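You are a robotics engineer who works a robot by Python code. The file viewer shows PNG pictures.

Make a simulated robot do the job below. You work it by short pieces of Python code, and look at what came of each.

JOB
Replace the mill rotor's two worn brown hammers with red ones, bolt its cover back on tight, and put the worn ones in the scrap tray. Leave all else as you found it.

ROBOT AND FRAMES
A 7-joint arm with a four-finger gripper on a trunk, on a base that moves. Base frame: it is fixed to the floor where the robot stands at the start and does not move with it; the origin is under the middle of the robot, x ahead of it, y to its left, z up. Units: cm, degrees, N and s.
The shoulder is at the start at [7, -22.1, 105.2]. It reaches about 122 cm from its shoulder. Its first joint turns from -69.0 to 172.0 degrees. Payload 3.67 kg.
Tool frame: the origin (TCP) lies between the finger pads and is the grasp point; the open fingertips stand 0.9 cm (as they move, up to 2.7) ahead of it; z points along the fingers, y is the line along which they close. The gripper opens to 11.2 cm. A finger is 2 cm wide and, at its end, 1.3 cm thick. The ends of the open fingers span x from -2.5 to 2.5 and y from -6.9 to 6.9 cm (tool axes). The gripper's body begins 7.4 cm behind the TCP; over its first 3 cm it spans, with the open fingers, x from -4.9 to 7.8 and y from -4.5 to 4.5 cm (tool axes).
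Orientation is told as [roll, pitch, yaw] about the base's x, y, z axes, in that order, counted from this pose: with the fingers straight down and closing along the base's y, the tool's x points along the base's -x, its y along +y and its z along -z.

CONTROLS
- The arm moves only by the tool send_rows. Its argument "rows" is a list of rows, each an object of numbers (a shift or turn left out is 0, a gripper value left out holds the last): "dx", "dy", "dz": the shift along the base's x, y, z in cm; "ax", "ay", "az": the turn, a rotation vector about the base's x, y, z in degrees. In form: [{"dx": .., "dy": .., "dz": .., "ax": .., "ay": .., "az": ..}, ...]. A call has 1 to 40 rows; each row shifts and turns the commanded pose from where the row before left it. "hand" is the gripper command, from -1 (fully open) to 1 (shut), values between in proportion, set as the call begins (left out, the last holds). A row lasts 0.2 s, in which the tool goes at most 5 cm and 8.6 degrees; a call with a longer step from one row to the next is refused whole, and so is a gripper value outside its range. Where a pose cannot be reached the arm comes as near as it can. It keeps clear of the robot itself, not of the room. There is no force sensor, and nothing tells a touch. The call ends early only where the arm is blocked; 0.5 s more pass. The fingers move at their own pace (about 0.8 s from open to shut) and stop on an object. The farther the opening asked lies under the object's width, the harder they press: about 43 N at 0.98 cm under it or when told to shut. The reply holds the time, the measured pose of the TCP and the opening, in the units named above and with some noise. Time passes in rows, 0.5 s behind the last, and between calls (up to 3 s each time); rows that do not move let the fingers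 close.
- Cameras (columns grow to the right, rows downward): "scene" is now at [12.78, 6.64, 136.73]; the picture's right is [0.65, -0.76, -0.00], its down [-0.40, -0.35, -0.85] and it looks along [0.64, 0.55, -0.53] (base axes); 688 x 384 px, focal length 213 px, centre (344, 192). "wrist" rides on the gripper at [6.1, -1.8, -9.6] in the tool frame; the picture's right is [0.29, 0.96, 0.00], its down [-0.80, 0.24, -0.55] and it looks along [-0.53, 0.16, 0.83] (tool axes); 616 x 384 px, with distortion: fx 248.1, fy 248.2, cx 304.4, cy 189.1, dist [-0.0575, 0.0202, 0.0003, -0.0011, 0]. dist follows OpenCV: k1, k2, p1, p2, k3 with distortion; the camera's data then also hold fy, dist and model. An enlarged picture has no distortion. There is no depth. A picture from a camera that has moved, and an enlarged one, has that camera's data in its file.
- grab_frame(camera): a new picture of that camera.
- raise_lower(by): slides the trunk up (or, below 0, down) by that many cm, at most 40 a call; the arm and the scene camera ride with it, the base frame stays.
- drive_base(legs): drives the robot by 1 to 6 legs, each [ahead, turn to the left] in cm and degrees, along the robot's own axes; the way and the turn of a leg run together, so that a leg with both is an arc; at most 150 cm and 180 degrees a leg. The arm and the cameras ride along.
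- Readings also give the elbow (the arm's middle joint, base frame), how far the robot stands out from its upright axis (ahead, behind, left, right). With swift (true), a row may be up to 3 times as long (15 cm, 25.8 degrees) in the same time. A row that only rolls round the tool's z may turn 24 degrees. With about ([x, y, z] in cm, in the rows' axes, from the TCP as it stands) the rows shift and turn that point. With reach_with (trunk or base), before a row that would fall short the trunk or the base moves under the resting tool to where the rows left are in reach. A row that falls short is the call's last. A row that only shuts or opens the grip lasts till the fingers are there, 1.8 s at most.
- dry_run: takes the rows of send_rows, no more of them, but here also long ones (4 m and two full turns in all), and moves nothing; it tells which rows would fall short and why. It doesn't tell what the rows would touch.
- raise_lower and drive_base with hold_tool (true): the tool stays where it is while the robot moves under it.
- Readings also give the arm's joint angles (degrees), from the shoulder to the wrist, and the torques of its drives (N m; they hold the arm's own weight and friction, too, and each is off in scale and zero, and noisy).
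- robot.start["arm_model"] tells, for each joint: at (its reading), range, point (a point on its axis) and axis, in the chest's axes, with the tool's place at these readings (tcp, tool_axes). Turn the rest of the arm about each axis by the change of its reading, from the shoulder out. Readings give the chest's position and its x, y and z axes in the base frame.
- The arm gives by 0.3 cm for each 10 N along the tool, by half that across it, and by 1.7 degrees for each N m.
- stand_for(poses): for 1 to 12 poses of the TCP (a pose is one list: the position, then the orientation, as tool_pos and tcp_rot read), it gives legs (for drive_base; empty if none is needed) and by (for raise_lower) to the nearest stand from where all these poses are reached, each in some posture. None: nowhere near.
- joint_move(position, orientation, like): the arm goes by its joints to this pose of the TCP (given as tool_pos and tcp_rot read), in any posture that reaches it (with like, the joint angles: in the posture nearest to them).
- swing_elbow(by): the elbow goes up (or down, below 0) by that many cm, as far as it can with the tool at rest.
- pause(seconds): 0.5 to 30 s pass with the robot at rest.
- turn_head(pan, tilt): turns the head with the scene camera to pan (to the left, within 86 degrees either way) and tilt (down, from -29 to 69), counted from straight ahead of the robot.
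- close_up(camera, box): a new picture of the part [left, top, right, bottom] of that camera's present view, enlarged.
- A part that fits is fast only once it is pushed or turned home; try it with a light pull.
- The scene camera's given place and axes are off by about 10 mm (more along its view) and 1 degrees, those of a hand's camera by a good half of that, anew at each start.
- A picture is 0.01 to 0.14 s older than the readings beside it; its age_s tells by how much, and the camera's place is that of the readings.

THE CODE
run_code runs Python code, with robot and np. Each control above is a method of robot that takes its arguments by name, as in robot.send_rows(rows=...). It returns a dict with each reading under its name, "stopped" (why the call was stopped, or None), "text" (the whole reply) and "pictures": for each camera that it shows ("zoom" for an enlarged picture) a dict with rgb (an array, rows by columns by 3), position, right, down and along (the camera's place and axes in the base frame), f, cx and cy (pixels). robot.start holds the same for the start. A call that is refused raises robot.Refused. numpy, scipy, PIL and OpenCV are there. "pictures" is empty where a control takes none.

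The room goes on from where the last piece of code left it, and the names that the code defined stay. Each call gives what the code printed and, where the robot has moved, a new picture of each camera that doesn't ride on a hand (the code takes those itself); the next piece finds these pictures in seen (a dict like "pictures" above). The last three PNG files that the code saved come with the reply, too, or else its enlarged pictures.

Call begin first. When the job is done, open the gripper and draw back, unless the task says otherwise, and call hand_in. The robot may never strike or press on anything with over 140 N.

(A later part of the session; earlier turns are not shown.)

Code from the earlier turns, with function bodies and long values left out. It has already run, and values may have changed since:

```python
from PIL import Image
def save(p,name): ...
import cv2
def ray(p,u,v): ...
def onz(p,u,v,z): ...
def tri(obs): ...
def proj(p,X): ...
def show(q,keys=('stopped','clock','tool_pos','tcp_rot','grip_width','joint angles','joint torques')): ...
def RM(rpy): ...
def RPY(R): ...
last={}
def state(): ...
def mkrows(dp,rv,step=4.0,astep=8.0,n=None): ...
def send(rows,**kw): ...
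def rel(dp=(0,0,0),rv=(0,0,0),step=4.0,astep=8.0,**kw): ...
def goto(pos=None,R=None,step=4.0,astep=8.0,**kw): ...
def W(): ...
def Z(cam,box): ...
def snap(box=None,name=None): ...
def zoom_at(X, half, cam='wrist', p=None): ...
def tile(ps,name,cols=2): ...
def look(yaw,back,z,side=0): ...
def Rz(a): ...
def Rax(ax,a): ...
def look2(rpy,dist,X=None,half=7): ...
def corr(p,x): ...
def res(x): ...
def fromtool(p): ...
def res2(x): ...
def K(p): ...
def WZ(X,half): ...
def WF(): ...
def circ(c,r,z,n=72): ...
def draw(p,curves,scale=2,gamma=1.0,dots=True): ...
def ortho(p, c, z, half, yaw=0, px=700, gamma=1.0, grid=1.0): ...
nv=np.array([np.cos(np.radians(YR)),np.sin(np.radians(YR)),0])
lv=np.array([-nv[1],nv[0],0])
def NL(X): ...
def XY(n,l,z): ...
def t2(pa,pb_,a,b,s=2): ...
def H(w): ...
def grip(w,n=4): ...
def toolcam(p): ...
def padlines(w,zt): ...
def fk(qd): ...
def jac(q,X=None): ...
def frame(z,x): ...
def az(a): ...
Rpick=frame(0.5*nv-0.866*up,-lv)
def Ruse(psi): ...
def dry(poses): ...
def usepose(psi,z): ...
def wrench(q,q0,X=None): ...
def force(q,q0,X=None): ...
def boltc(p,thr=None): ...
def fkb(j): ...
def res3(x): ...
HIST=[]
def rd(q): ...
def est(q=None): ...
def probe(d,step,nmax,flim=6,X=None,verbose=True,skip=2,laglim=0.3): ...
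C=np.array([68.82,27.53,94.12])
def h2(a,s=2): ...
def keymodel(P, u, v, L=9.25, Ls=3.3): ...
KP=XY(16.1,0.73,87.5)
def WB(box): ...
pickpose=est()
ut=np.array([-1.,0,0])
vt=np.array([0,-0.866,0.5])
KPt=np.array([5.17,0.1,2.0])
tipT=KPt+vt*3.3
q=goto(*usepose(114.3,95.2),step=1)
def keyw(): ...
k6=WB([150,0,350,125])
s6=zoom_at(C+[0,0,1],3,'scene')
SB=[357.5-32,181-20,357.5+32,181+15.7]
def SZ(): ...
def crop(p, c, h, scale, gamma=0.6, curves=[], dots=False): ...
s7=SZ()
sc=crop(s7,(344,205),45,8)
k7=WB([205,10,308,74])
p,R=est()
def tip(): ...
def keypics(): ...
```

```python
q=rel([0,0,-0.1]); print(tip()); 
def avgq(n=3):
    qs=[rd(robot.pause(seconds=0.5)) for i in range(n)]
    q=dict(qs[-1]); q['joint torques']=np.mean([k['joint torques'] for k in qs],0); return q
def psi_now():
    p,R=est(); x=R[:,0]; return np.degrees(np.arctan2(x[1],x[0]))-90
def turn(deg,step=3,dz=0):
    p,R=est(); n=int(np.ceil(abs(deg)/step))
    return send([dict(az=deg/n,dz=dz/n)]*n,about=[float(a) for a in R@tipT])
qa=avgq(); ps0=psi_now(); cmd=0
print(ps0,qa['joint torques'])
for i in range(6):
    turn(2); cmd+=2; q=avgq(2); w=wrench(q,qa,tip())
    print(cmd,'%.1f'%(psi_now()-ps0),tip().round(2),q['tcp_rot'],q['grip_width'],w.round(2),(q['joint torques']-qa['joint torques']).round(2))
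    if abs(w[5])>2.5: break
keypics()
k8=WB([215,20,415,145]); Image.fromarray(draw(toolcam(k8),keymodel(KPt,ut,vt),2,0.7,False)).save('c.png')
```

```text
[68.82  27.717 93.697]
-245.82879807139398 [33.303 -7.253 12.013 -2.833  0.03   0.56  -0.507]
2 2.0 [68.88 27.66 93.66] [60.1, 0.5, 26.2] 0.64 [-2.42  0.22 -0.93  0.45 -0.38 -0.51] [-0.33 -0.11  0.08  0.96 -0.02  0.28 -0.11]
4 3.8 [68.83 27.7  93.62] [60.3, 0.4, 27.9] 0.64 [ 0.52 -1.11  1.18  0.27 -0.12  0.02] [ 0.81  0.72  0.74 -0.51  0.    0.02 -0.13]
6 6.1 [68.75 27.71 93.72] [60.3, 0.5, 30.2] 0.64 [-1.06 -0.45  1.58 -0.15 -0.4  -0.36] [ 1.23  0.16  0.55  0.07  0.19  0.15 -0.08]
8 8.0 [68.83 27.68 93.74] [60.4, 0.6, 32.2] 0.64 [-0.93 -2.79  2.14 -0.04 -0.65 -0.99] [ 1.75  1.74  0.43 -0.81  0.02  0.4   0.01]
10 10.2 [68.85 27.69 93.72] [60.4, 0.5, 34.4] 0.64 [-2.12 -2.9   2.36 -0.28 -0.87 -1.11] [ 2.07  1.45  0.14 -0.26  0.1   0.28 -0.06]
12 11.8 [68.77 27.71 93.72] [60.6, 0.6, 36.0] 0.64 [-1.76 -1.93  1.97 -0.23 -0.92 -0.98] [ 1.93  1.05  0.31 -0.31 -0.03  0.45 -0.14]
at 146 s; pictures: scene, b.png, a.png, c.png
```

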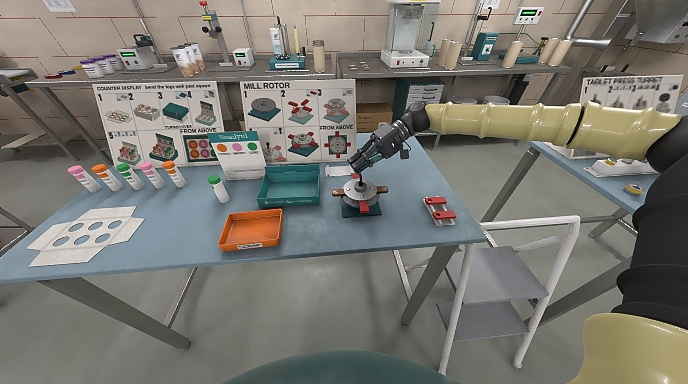

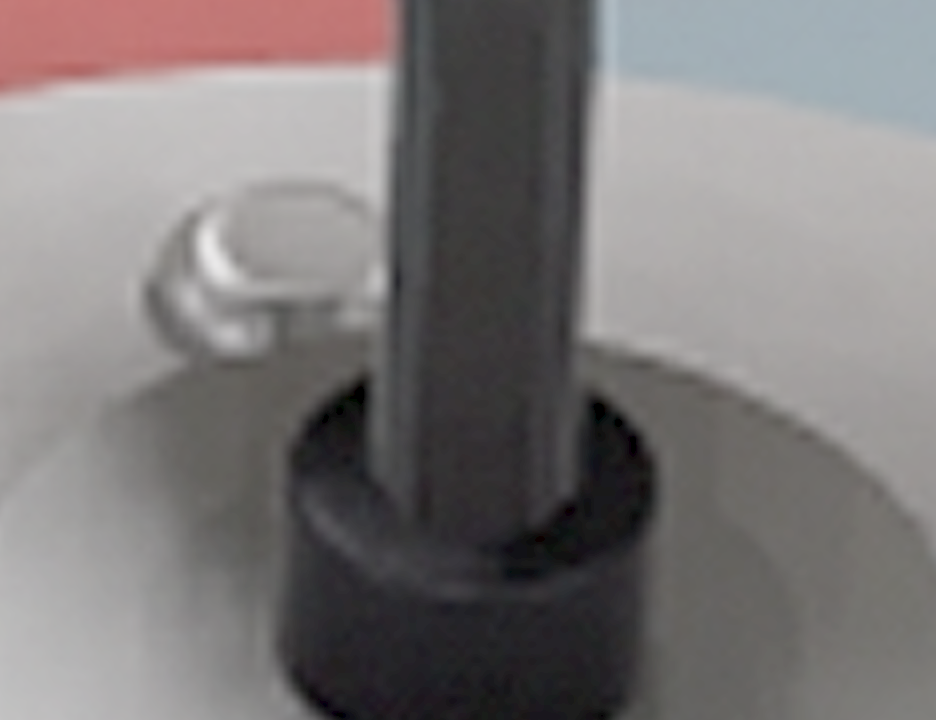

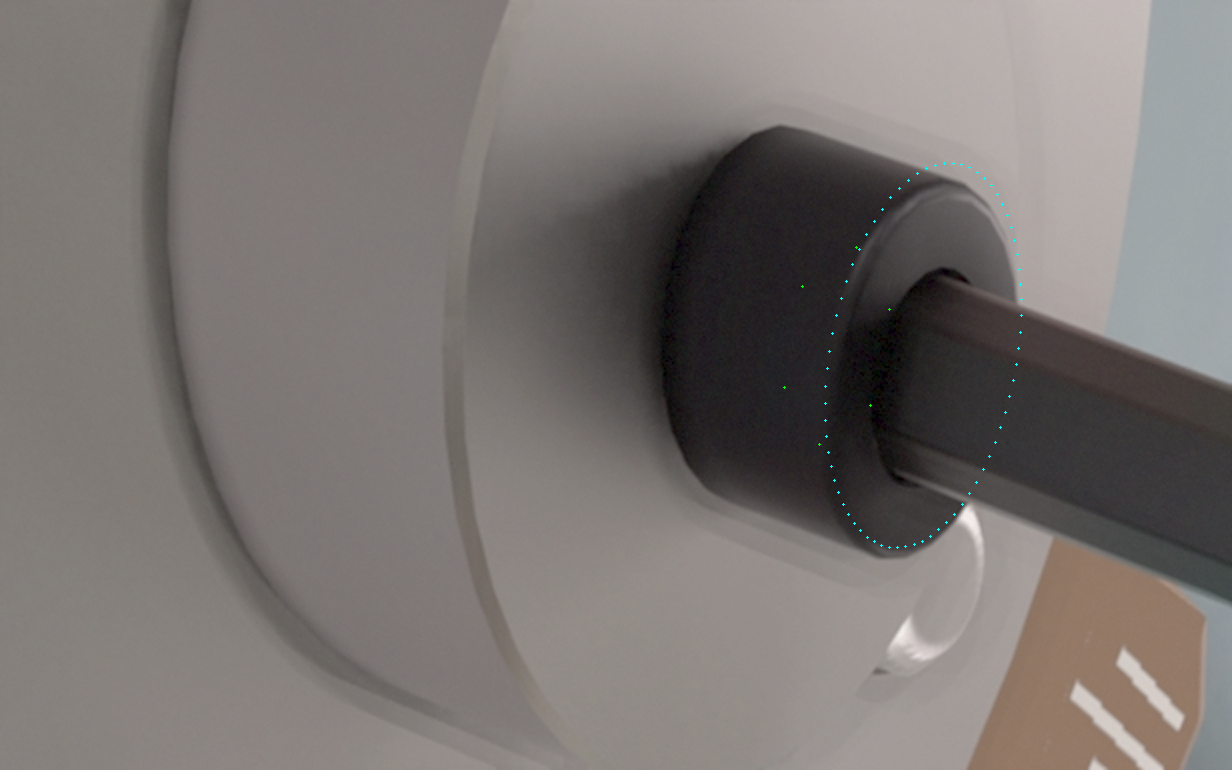

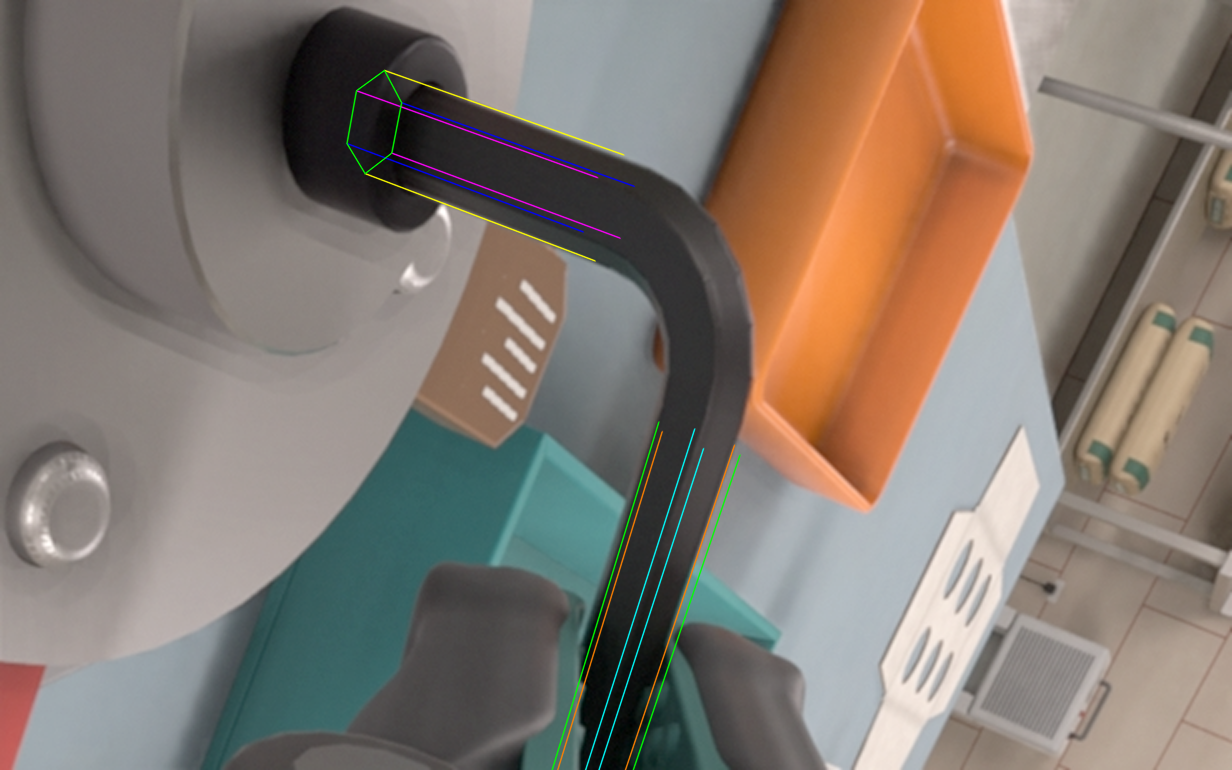

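```python
for i in range(8):
    turn(3); cmd+=3; q=avgq(2); w=wrench(q,qa,tip())
    lag=cmd-(psi_now()-ps0)
    print(cmd,'%.1f'%(psi_now()-ps0),tip().round(2),q['tcp_rot'],q['grip_width'],w.round(2),(q['joint torques']-qa['joint torques']).round(2))
    if lag>2.5: break
keypics()
k8=WB([215,20,415,145]); Image.fromarray(draw(toolcam(k8),keymodel(KPt,ut,vt),2,0.7,False)).save('c.png')
```

```text
15 15.3 [68.77 27.75 93.67] [60.1, 0.5, 39.5] 0.64 [-3.26 -2.93  4.18 -0.79 -1.6  -1.55] [ 3.79  1.31  0.45 -0.26  0.14  0.55 -0.11]
18 17.9 [68.82 27.69 93.68] [60.2, 0.5, 42.1] 0.64 [-3.36 -4.75  5.06 -0.62 -1.78 -1.87] [ 4.44  2.42  0.6  -0.69  0.13  0.53 -0.06]
21 21.1 [68.71 27.73 93.66] [60.4, 0.3, 45.2] 0.64 [-4.35 -4.91  4.9  -0.82 -1.99 -1.85] [ 4.45  2.1   0.24 -0.12  0.01  0.33 -0.04]
24 24.4 [68.73 27.68 93.61] [60.4, 0.9, 48.5] 0.64 [-2.82 -3.01  5.38 -0.63 -2.36 -2.33] [ 5.54  2.15  0.72 -1.59  0.12  1.58 -0.21]
27 27.1 [68.7  27.69 93.69] [60.2, 0.5, 51.2] 0.64 [-5.75 -7.22  5.86 -0.2  -2.59 -2.48] [ 5.57  3.48  0.62 -0.28  0.04  0.56 -0.2 ]
30 30.4 [68.68 27.74 93.72] [60.2, 0.6, 54.6] 0.64 [-6.15 -6.56  8.09 -0.92 -3.01 -2.57] [ 7.5   2.83  0.46 -0.35  0.46  0.65 -0.08]
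33 32.9 [68.71 27.7  93.64] [60.4, 0.3, 57.1] 0.64 [-5.03 -7.55 10.21 -0.71 -3.21 -2.61] [ 8.88  3.77  1.56 -1.2   0.48  0.59 -0.04]
36 36.3 [68.69 27.72 93.8 ] [60.3, 0.4, 60.4] 0.64 [-6.3  -8.07 10.43 -0.33 -3.45 -2.73] [ 9.17  3.92  1.91 -0.76  0.54  0.6  -0.1 ]
at 158 s; pictures: scene, b.png, a.png, c.png
```

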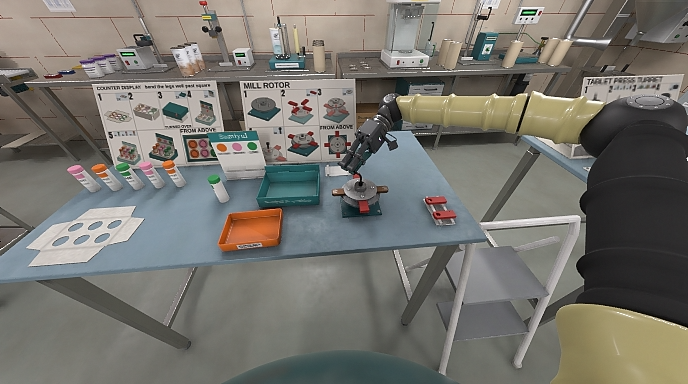

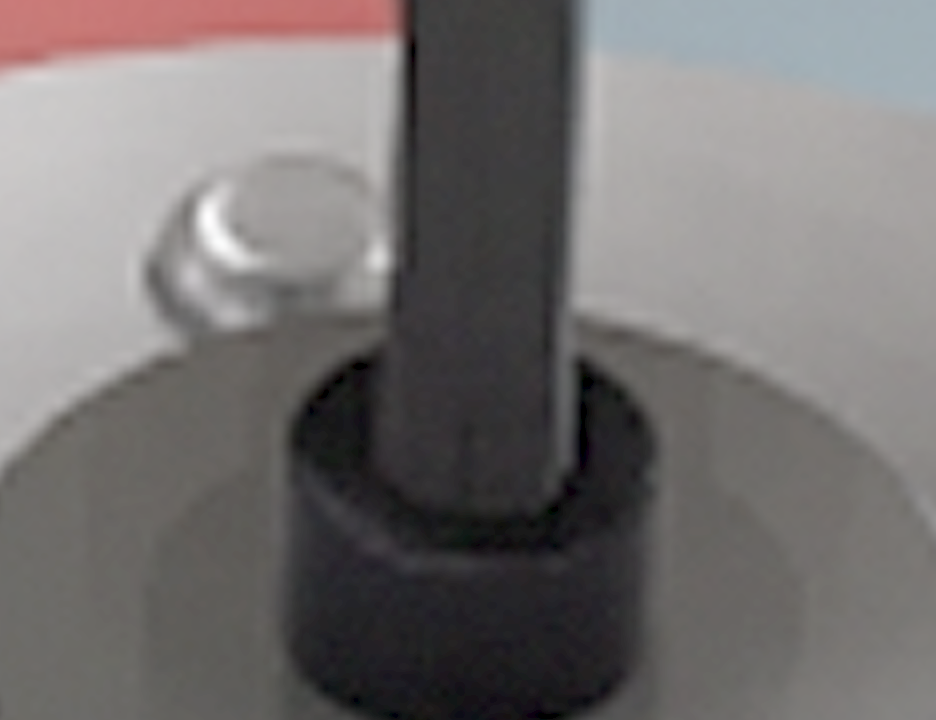

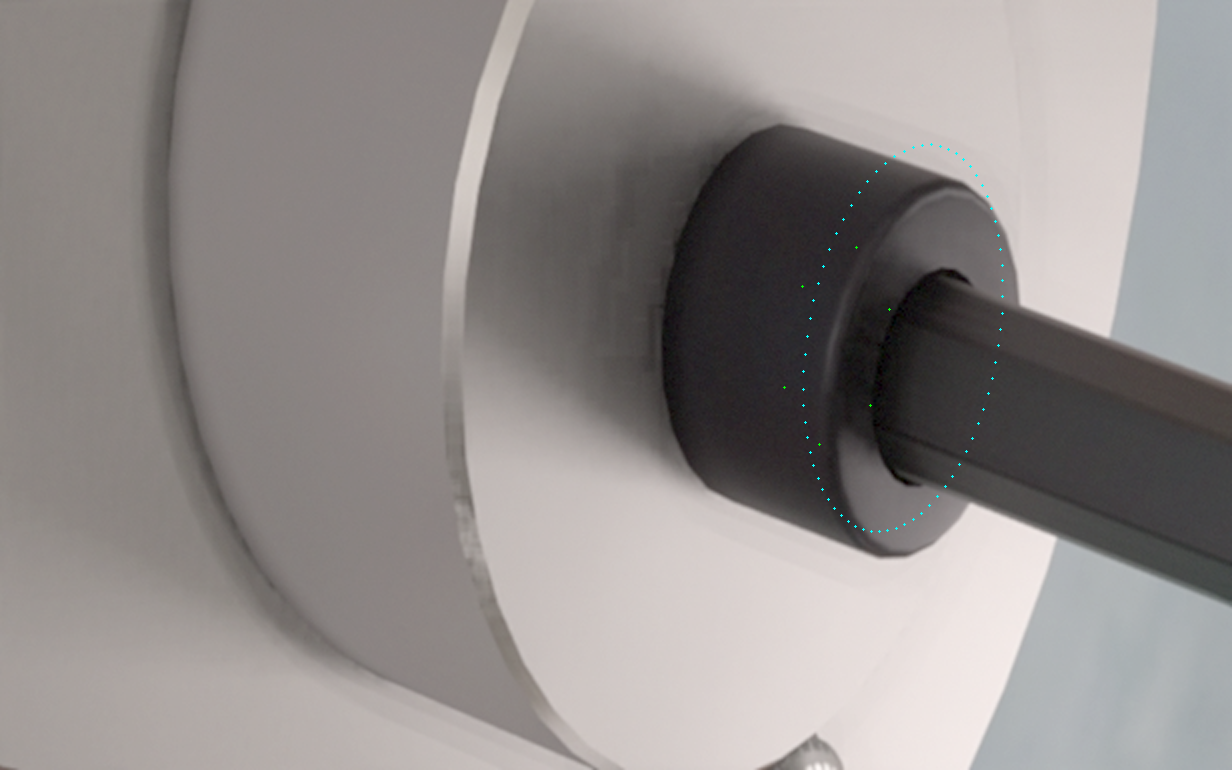

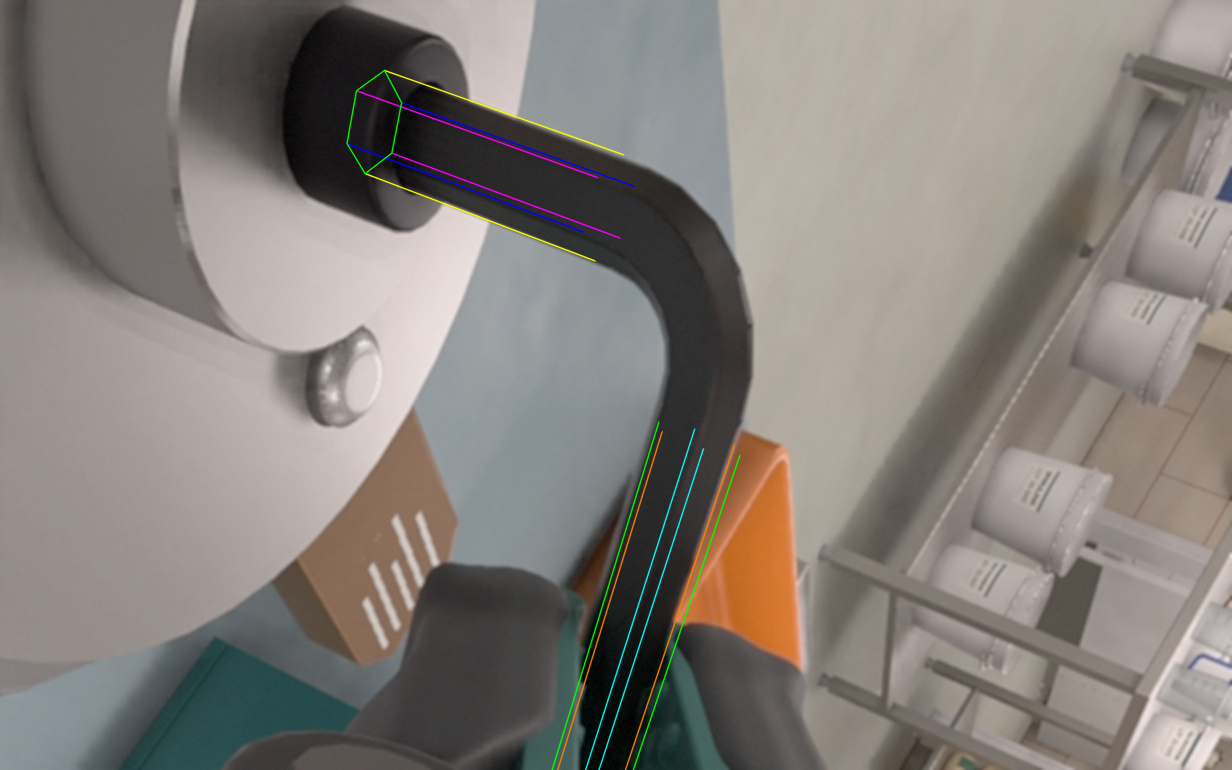

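```python
print(psi_now()%360)
lg=probe([0,0,1],0.2,7,flim=8,X=tipT,laglim=0.4,skip=3)
rel([0,0,0.6])
k7=WB([180,0,283,64]); Image.fromarray(draw(k7,[circ(C,0.65,C[2])],2,0.55,True)).save('a.png')
Image.fromarray(ortho(k7,C,C[2],1.0,0,600,0.5,0)).save('b.png')
```

```text
150.43578468434563
0 [72.81 31.35 97.97] [72.91, 31.22, 97.97] [60.1, 0.4, 60.6] lag 0.00 F [0. 0. 0.]
1 [72.75 31.34 98.02] [72.83, 31.38, 98.06] [60.0, 0.0, 60.5] lag 0.00 F [0. 0. 0.]
2 [72.83 31.31 98.18] [72.89, 31.25, 98.19] [60.0, 0.1, 60.5] lag 0.00 F [0. 0. 0.]
3 [72.81 31.3  98.35] [72.82, 31.3, 98.23] [60.0, -0.1, 60.3] lag 0.03 F [-1.9 -0.4 -0.5]
4 [72.76 31.46 98.7 ] [72.89, 31.58, 98.59] [60.1, -0.2, 60.4] lag -0.12 F [-2.1 -4.3 -1.8]
5 [72.76 31.47 98.84] [72.87, 31.36, 98.91] [60.1, -0.1, 60.4] lag -0.06 F [-2.1 -2.8 -1.7]
6 [72.9  31.41 99.01] [72.87, 31.4, 98.98] [60.1, -0.2, 60.4] lag -0.04 F [-3.  -4.1 -2.3]
at 162 s; pictures: scene, a.png, b.png
```

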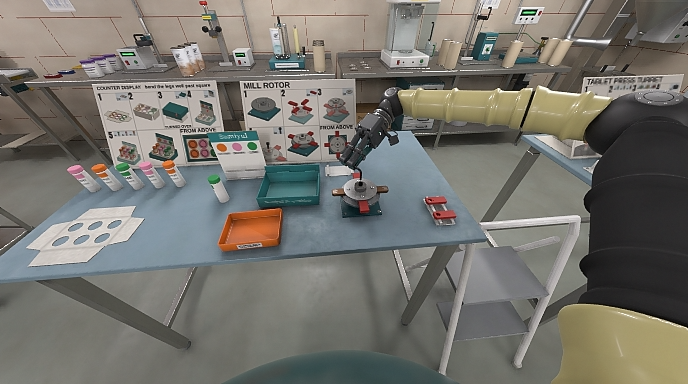

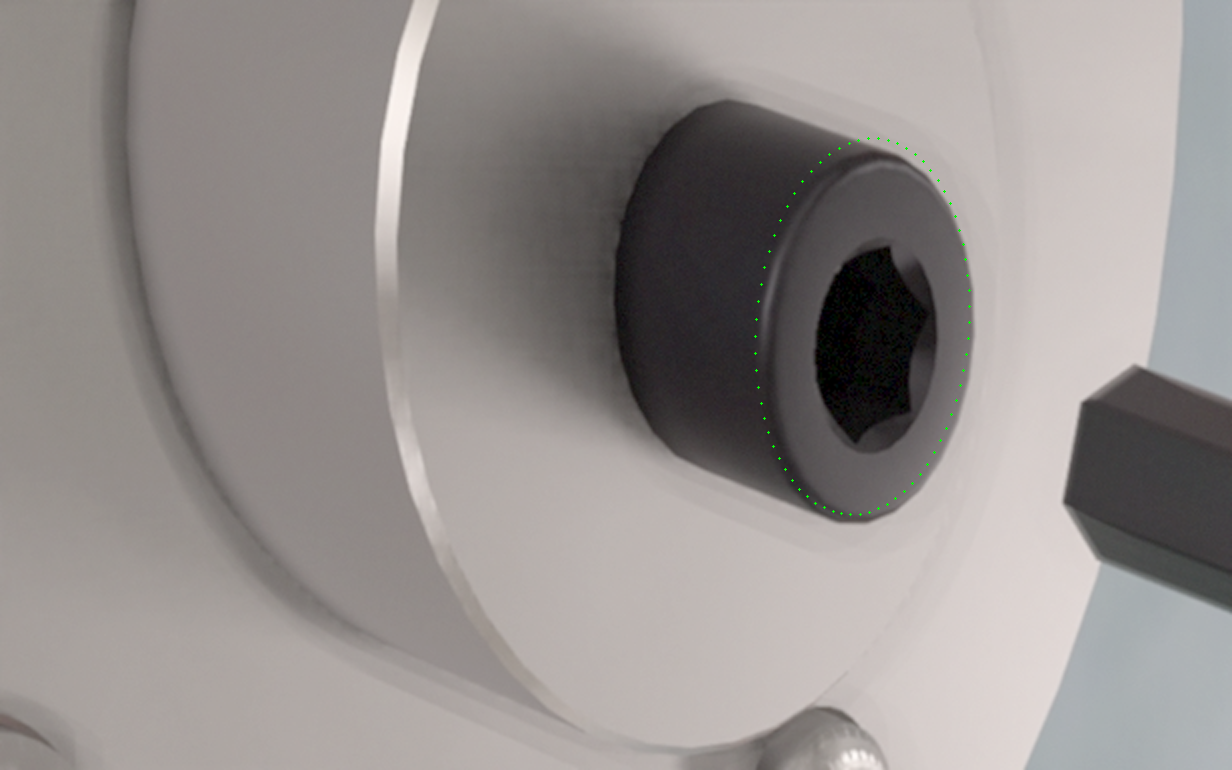

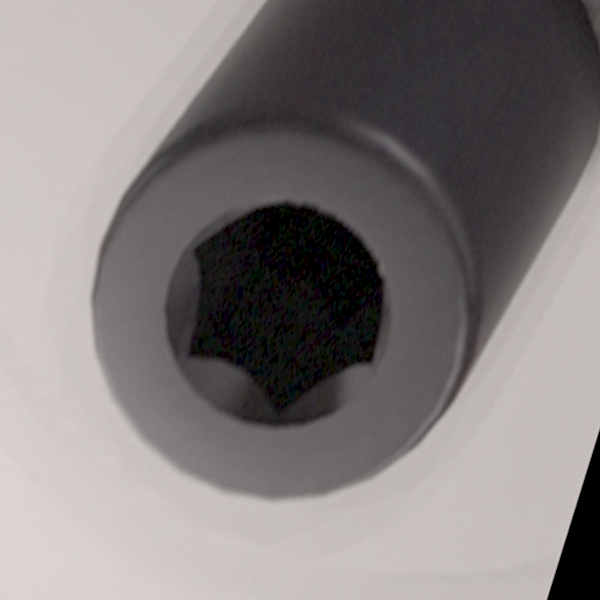

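```python
def usepose(psi,z,xy=None):
    R=Ruse(psi); xy=C[:2] if xy is None else xy
    return np.array([xy[0],xy[1],z])-R@tipT,R
rel([0,0,1]); turn(-60.5,step=6)
goto(*usepose(89.7,95.2,[68.88,27.66]),step=1); goto(*usepose(89.7,94.7,[68.88,27.66]),step=1); rd(robot.pause(seconds=0.5)); print(tip(),psi_now()%360); show(last)
keypics()
```

```text
[68.93  27.598 94.646] 89.69214627563466
{'stopped': None, 'clock': 167.3, 'tool_pos': [74.09, 25.74, 98.73], 'tcp_rot': [59.8, 0.3, -0.3], 'grip_width': 0.64, 'joint angles': [132.3, 61.2, 45.5, 122.3, -30.3, -23.6, 36.4], 'joint torques': [30.19, -12.07, 12.43, -4.04, 0.22, 1.19, -0.21]}
at 167 s; pictures: scene, b.png, a.png
```

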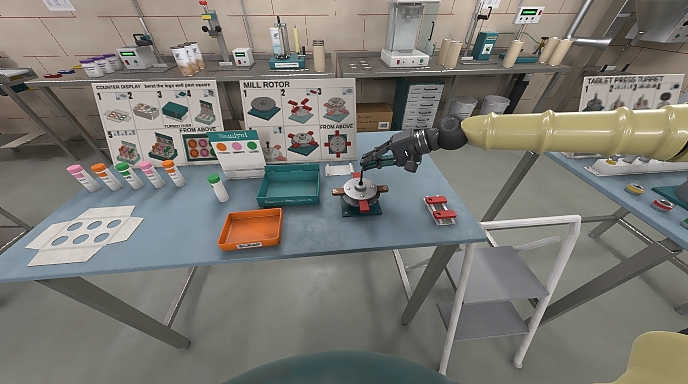

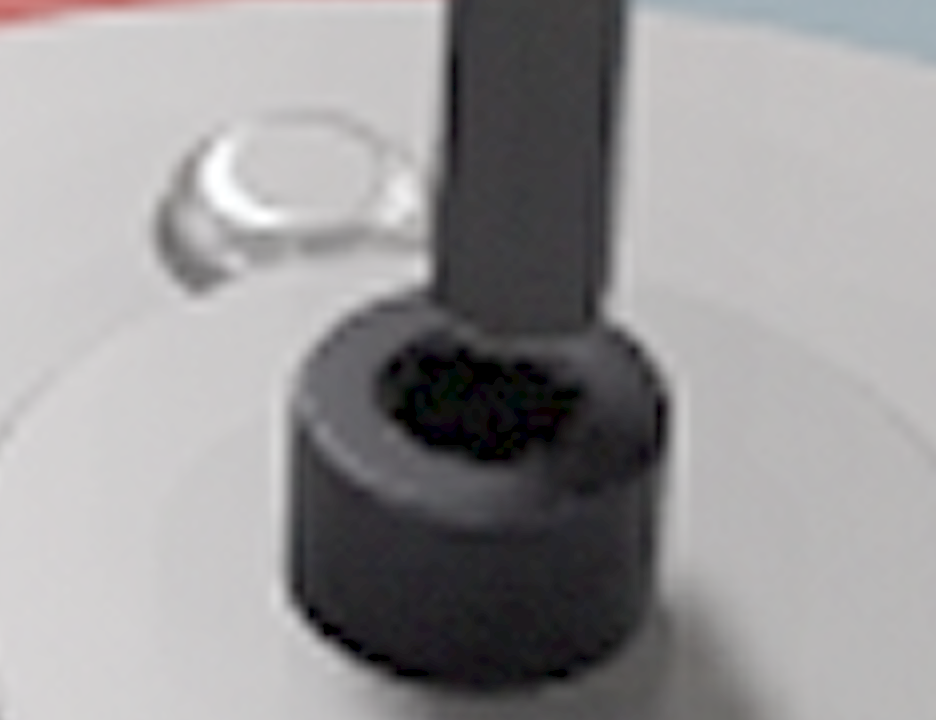

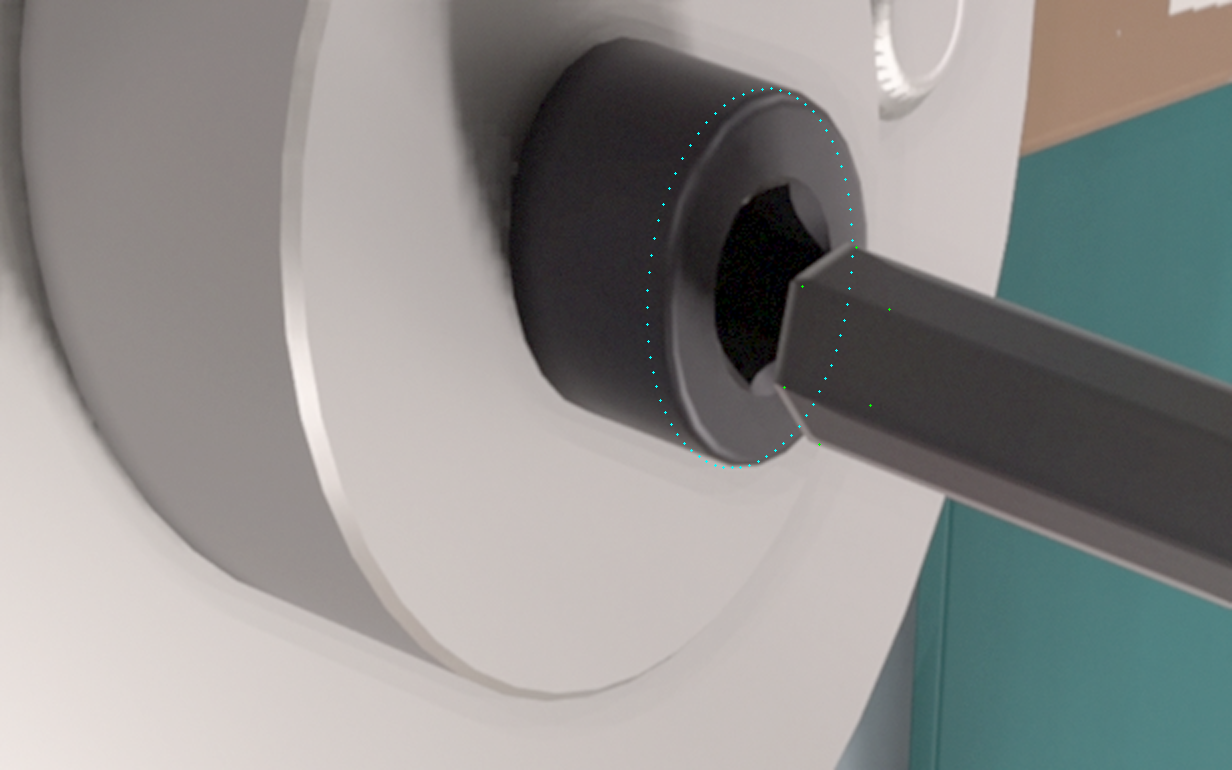

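```python
rel([-0.125,0.096,0]); rd(robot.pause(seconds=0.5)); print(tip())
lg=probe([0,0,-1],0.12,11,flim=6,X=tipT,laglim=0.28)
print(tip()); keypics()
```

```text
[68.756 27.672 94.531]
0 [74.06 25.85 98.56] [74.08, 25.8, 98.52] [59.8, 0.3, -0.3] lag 0.00 F [0. 0. 0.]
1 [74.01 25.8  98.46] [73.92, 25.86, 98.51] [59.8, 0.3, -0.3] lag 0.00 F [0. 0. 0.]
2 [74.06 25.87 98.38] [74.06, 25.85, 98.24] [59.8, 0.3, -0.3] lag 0.03 F [-0.9 -3.1 -0.9]
3 [73.97 25.9  98.27] [73.94, 25.89, 98.24] [60.0, 0.5, -0.3] lag 0.04 F [-1.  -2.1 -3. ]
4 [73.95 25.9  98.04] [74.1, 25.95, 98.02] [59.9, 0.5, -0.2] lag -0.06 F [-0.4 -3.7  0.5]
5 [73.91 25.97 98.04] [73.89, 26.0, 97.98] [59.9, 0.3, -0.2] lag 0.05 F [-2.4 -1.3 -0.5]
6 [73.97 25.92 97.87] [74.09, 26.04, 97.92] [59.9, 0.6, -0.2] lag 0.01 F [-0.6 -3.6 -2. ]
7 [73.98 25.92 97.92] [74.08, 26.0, 97.91] [60.1, 0.5, -0.4] lag 0.17 F [-3.6 -5.1 -5. ]
8 [74.07 25.86 97.86] [73.98, 25.77, 97.87] [60.3, 0.6, -0.4] lag 0.24 F [-3.4 -4.7 -8.2]
[68.869 27.705 93.716]
at 173 s; pictures: scene, b.png, a.png
```

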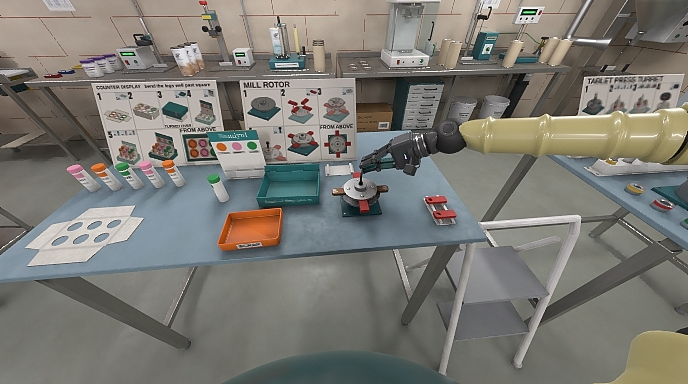

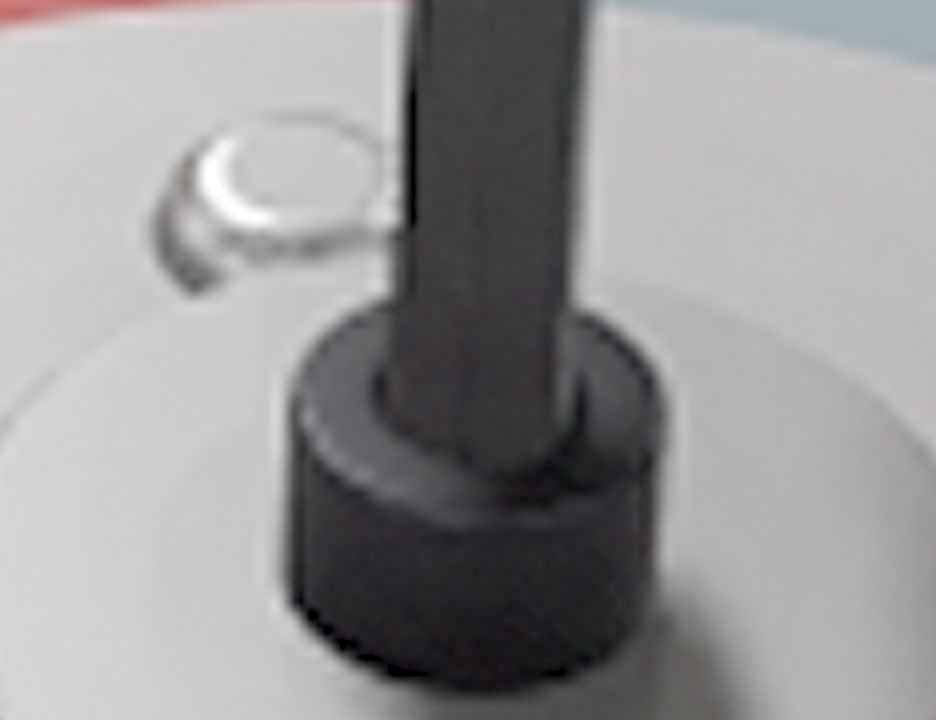

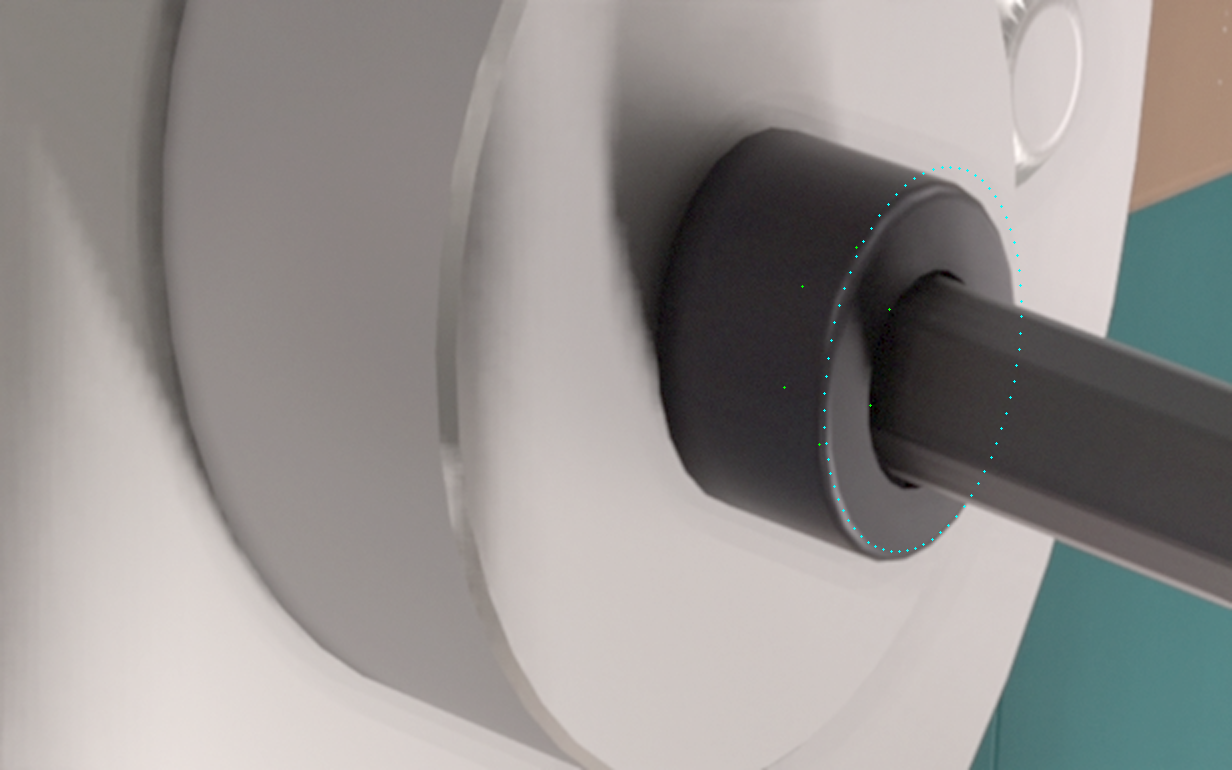

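```python
rel([0,0,0.1]); ps0=psi_now(); cmd=0
for i in range(5):
    q=turn(13,step=2.6); cmd+=13; print(cmd,'%.1f'%((psi_now()-ps0)%360),tip().round(2),q['tcp_rot'],q['joint torques'])
keypics()
rel([0,0,1.5],step=0.25); print(tip()); rel([0,0,8])
turn(-40,step=6)
p0,Rp0=pickpose
q=goto(p0+[0,0,15],Rp0,astep=6); q=goto(p0+[0,0,3],Rp0); q=goto(p0+[0,0,0.6],Rp0,step=1); show(q)
k8=WB([215,20,415,145]); Image.fromarray(draw(k8,keymodel(KP,lv,nv),2,0.7,False)).save('c.png')
```

```text
13 13.4 [68.84 27.75 93.68] [60.2, 0.8, 12.9] [30.93, -9.04, 12.72, -2.27, 0.46, 0.47, -0.33]
26 26.1 [68.84 27.72 93.75] [60.2, 0.5, 25.6] [35.25, -6.87, 13.33, -2.93, 0.67, -0.53, -0.44]
39 39.6 [68.73 27.73 93.71] [60.3, 0.8, 39.0] [39.19, -5.61, 14.06, -4.15, 0.38, 2.07, -0.57]
52 52.1 [68.72 27.77 93.67] [60.3, 0.8, 51.5] [40.64, -3.73, 12.32, -3.58, 0.14, 0.74, -0.59]
65 65.2 [68.82 27.63 93.63] [60.2, 0.6, 64.7] [42.93, -2.41, 13.87, -4.62, 0.52, 1.79, -0.63]
[68.788 27.726 94.896]
{'stopped': None, 'clock': 191.6, 'tool_pos': [81.25, 38.0, 89.69], 'tcp_rot': [-29.8, 0.3, 107.8], 'grip_width': 0.64, 'joint angles': [127.7, 24.5, 47.6, 112.0, -98.9, -51.9, -1.4], 'joint torques': [42.06, -0.72, 11.31, -5.3, -0.52, -0.05, -0.3]}
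at 192 s; pictures: scene, b.png, a.png, c.png
```

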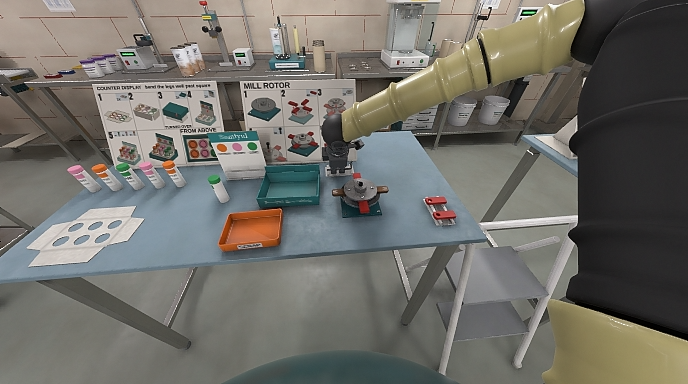

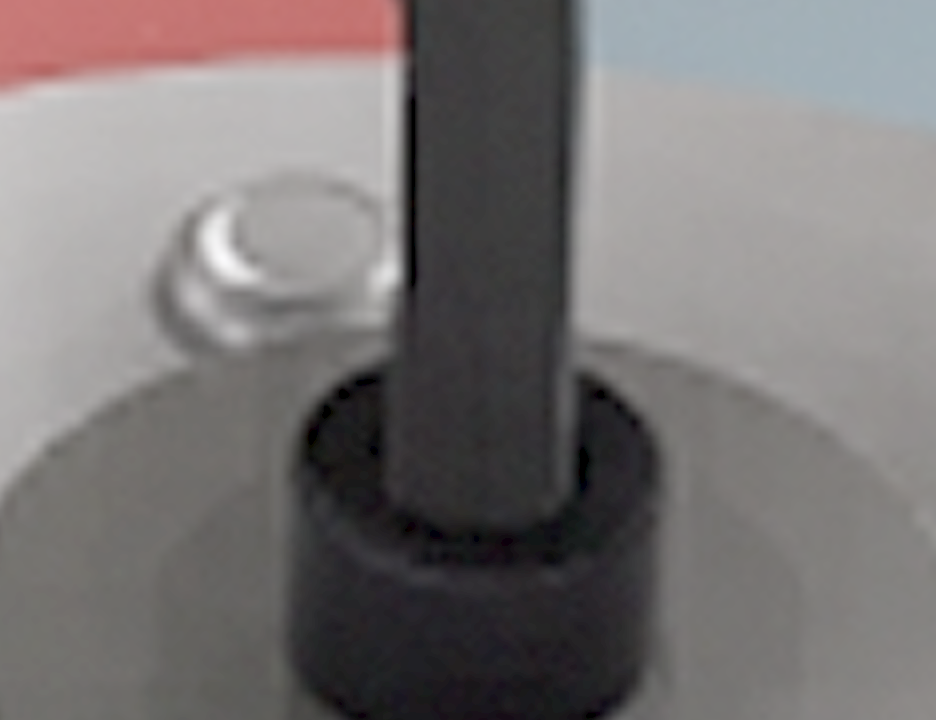

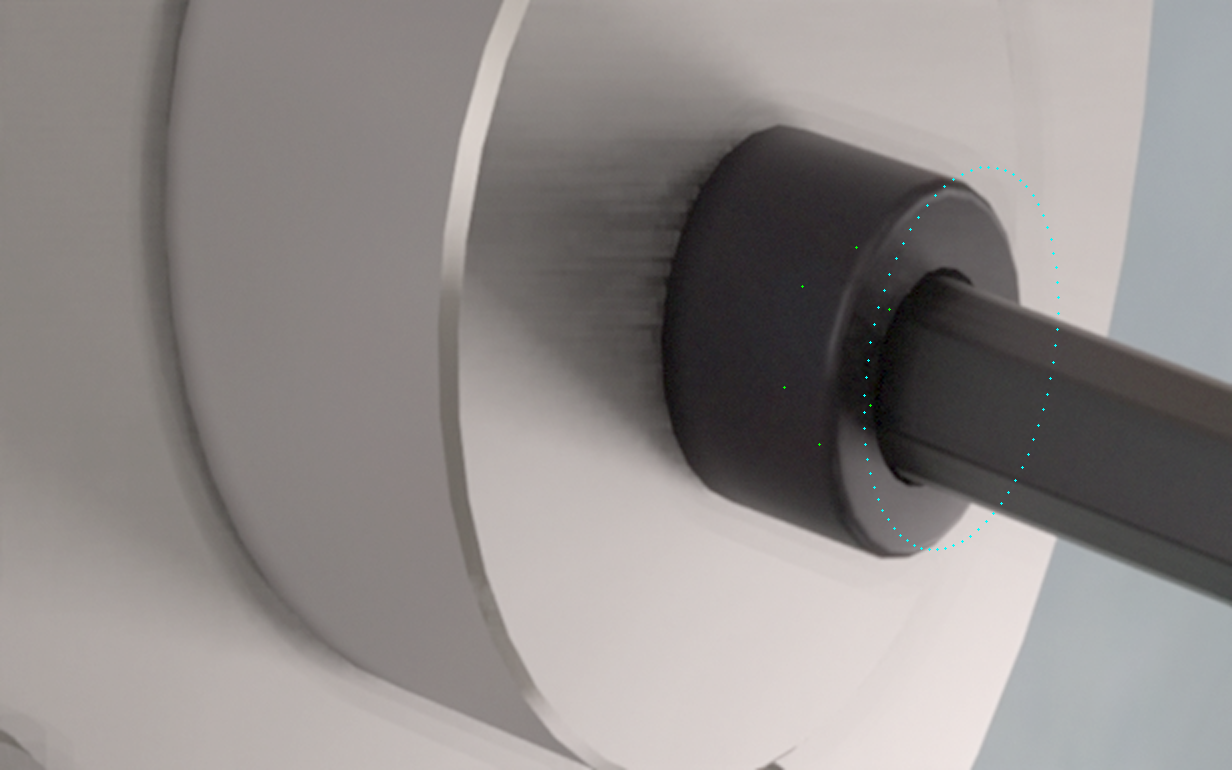

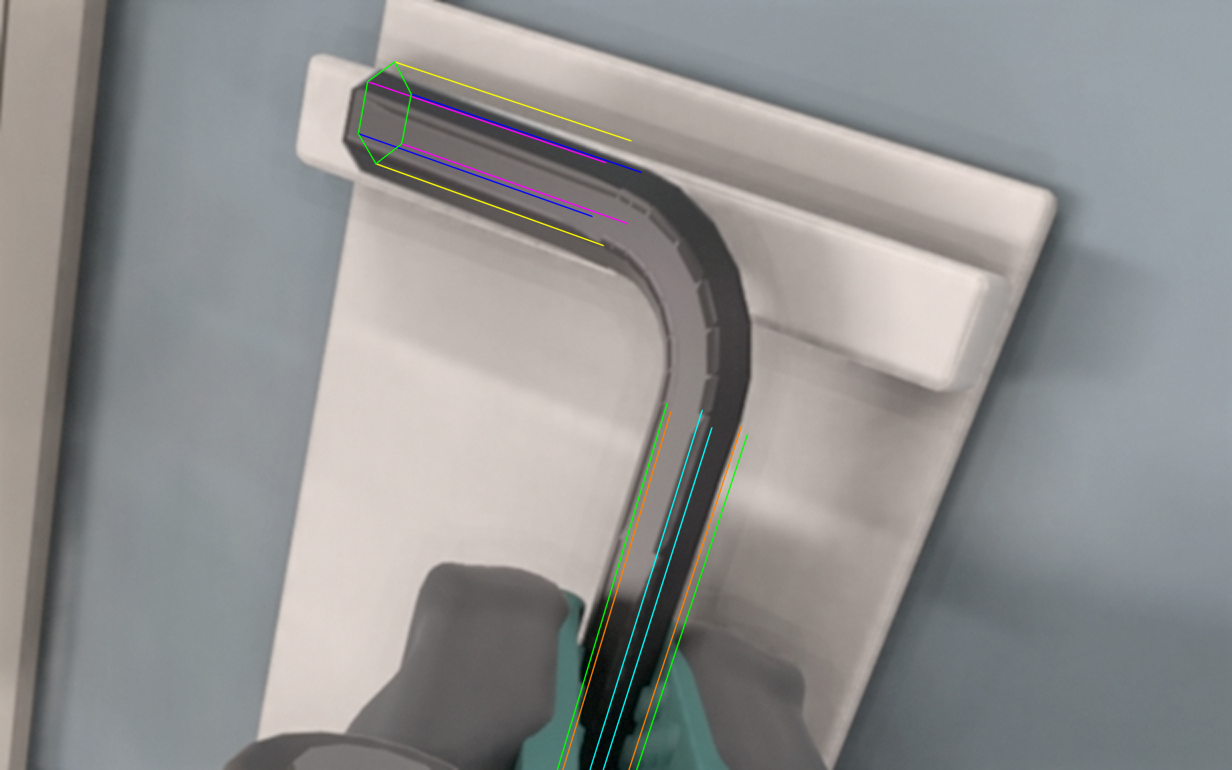

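```python
lg=probe([0,0,-1],0.12,6,flim=5,laglim=0.15,skip=1)
print(est()[0],p0)
rel([0,0,0.08]); grip(1.1)
k8=WB([215,20,415,145]); Image.fromarray(draw(k8,keymodel(KP,lv,nv),2,0.7,False)).save('a.png')
rel(-Rpick[:,2]*2,step=0.5); 
k8=WB([215,20,415,145]); Image.fromarray(draw(k8,keymodel(KP,lv,nv),2,0.7,False)).save('b.png')
rel([0,0,13])
```

```text
0 [81.34 37.98 89.38] [81.33, 37.96, 89.51] [-29.8, 0.3, 107.8] lag 0.00 F [0. 0. 0.]
1 [81.33 38.01 89.38] [81.34, 37.94, 89.5] [-29.8, 0.3, 107.8] lag 0.12 F [-0.4 -1.   0.3]
2 [81.25 38.   89.16] [81.33, 37.98, 89.38] [-29.8, 0.3, 107.8] lag 0.02 F [-1.   0.1 -0.2]
3 [81.24 38.03 89.06] [81.25, 38.03, 89.25] [-29.8, 0.2, 107.8] lag 0.04 F [-0.8 -0.   0.5]
4 [81.33 37.93 89.02] [81.29, 38.01, 89.24] [-30.0, 0.1, 107.7] lag 0.13 F [ 0.5 -0.6 -4.3]
5 [81.37 37.99 89.32] [81.28, 38.0, 89.23] [-30.0, 0.0, 107.7] lag 0.54 F [ 0.3 -0.5 -4.6]
[81.373 37.989 89.318] [81.417 38.036 89.287]
at 199 s; pictures: scene, a.png, b.png
```

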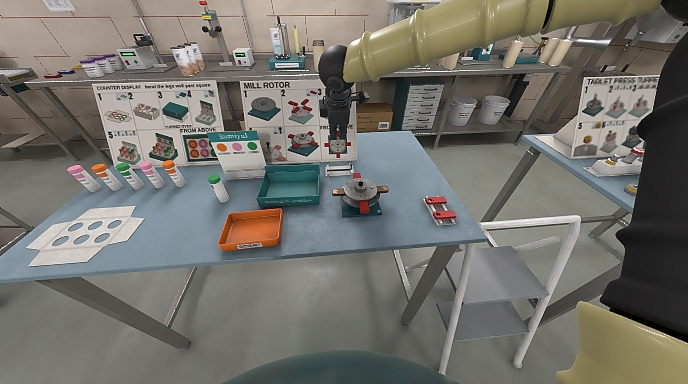

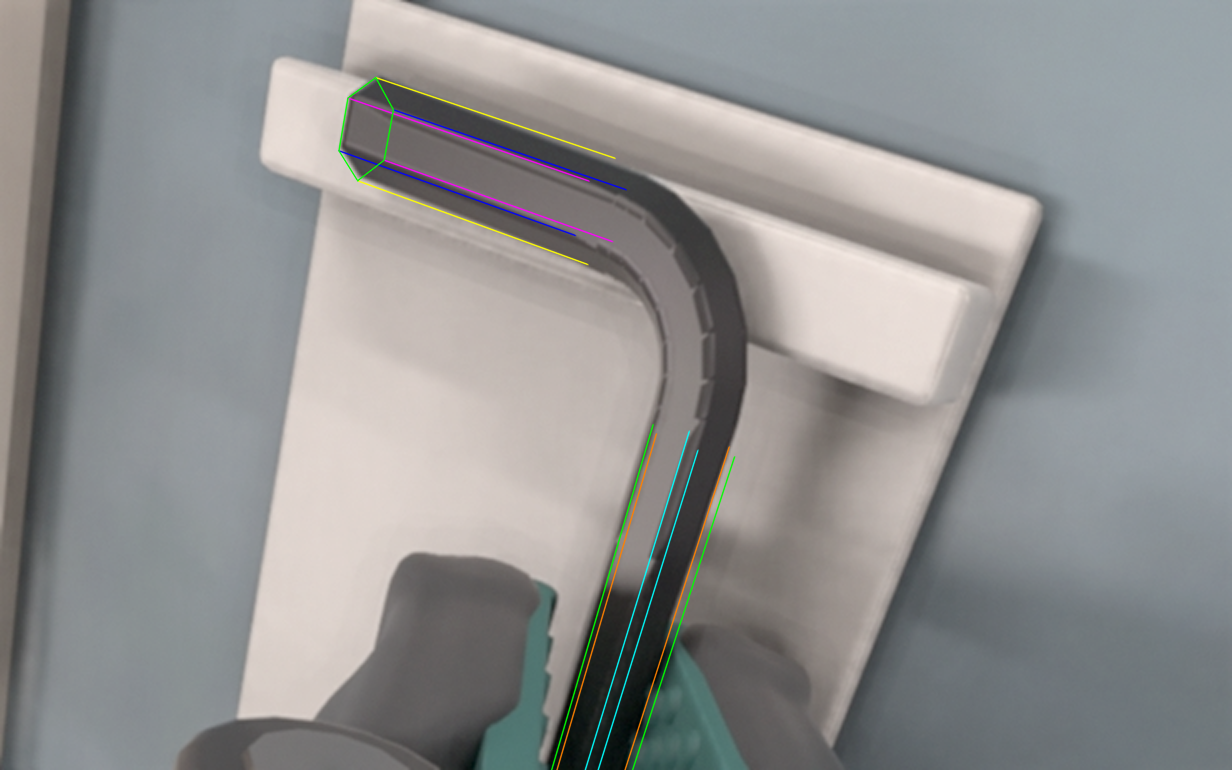

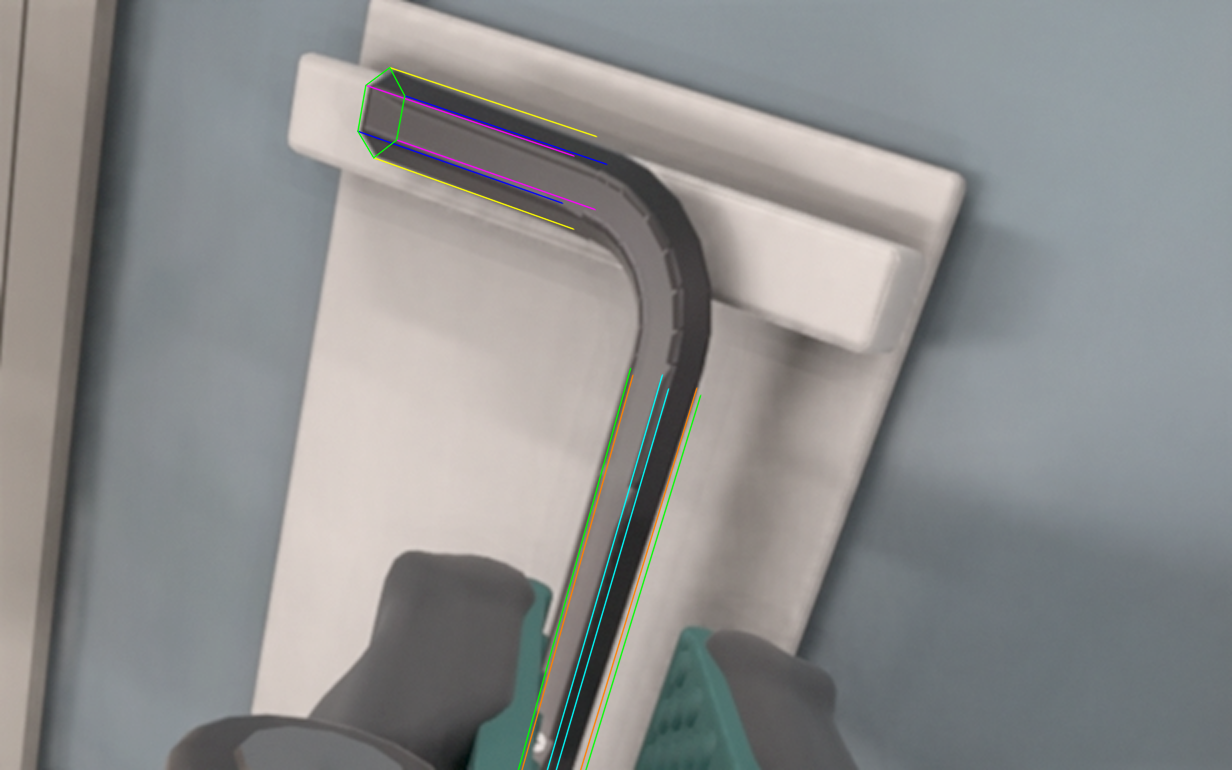

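```python
cp=np.array([h[3] for h in HIST]); print(cp.mean(0),cp.std(0)); print(cp[:,2]); print(np.array([h[1][2] for h in HIST]).round(2))
print([ (q['chest position'],q['trunk travel left (down, up)']) for q in lg])
```

```text
[  6.444  17.7   105.126] [0.073 0.061 0.117]
[105.06 105.07 104.99 104.99 104.99 104.99 104.99 104.99 104.99 104.99 105.03 105.16 105.16 105.07 105.21 105.23 105.22 105.22 105.22 105.22 105.22
 104.99 105.   105.   105.   105.   105.06 105.06 105.28 105.25 105.24 105.24 105.24 105.24 105.24 105.24 105.24 105.25 105.25 105.24 105.24 105.25
 105.25 105.25 105.24 105.23 105.26 105.26 105.26 105.26 105.26 105.26 105.26 105.25 105.13 105.19 105.15 105.14 105.15 105.15 105.15 105.15 105.15
 105.15 105.15 104.94 104.94 104.94 104.93 104.93 104.93 104.94 104.94 104.93 104.94 104.94 104.94 105.21 105.21 105.21 105.2  105.2  105.3  105.03
 105.05 105.05 105.17 105.17 105.16 105.16 105.17 105.02 105.02 105.03]
[-0.02  0.17 -0.01  0.01 -0.06 -0.1  -0.01 -0.06 -0.05 -0.12  0.04  0.02 -0.02 -0.07  0.13  0.01 -0.02 -0.01  0.1   0.04  0.09 -0.04 -0.23 -0.22
 -0.22 -0.06 -0.03  0.02  0.09  0.08  0.06 -0.05  0.    0.13  0.09  0.04  0.1   0.24  0.18  0.15  0.2   0.11  0.09  0.22  0.12  0.08  0.1   0.22
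  0.07  0.18  0.02  0.01  0.2   0.17  0.16 -0.06  0.07  0.13  0.1  -0.04 -0.04  0.14  0.04 -0.06 -0.07 -0.29 -0.3  -0.21 -0.12 -0.23 -0.14 -0.32
 -0.21 -0.23 -0.26 -0.15 -0.18  0.11  0.08  0.11  0.18  0.19  0.18  0.04 -0.13  0.02 -0.16  0.13  0.11  0.21  0.19 -0.09 -0.06 -0.01]
[([6.42, 17.82, 105.16], [-49.9, 34.1]), ([6.4, 17.81, 105.17], [-49.9, 34.1]), ([6.4, 17.81, 105.16], [-49.9, 34.1]), ([6.4, 17.8, 105.17], [-49.9, 34.1]), ([6.38, 17.8, 105.17], [-49.9, 34.1]), ([6.44, 17.7, 105.0], [-49.9, 34.1])]
at 199 s; pictures: none, as the robot has not moved
```

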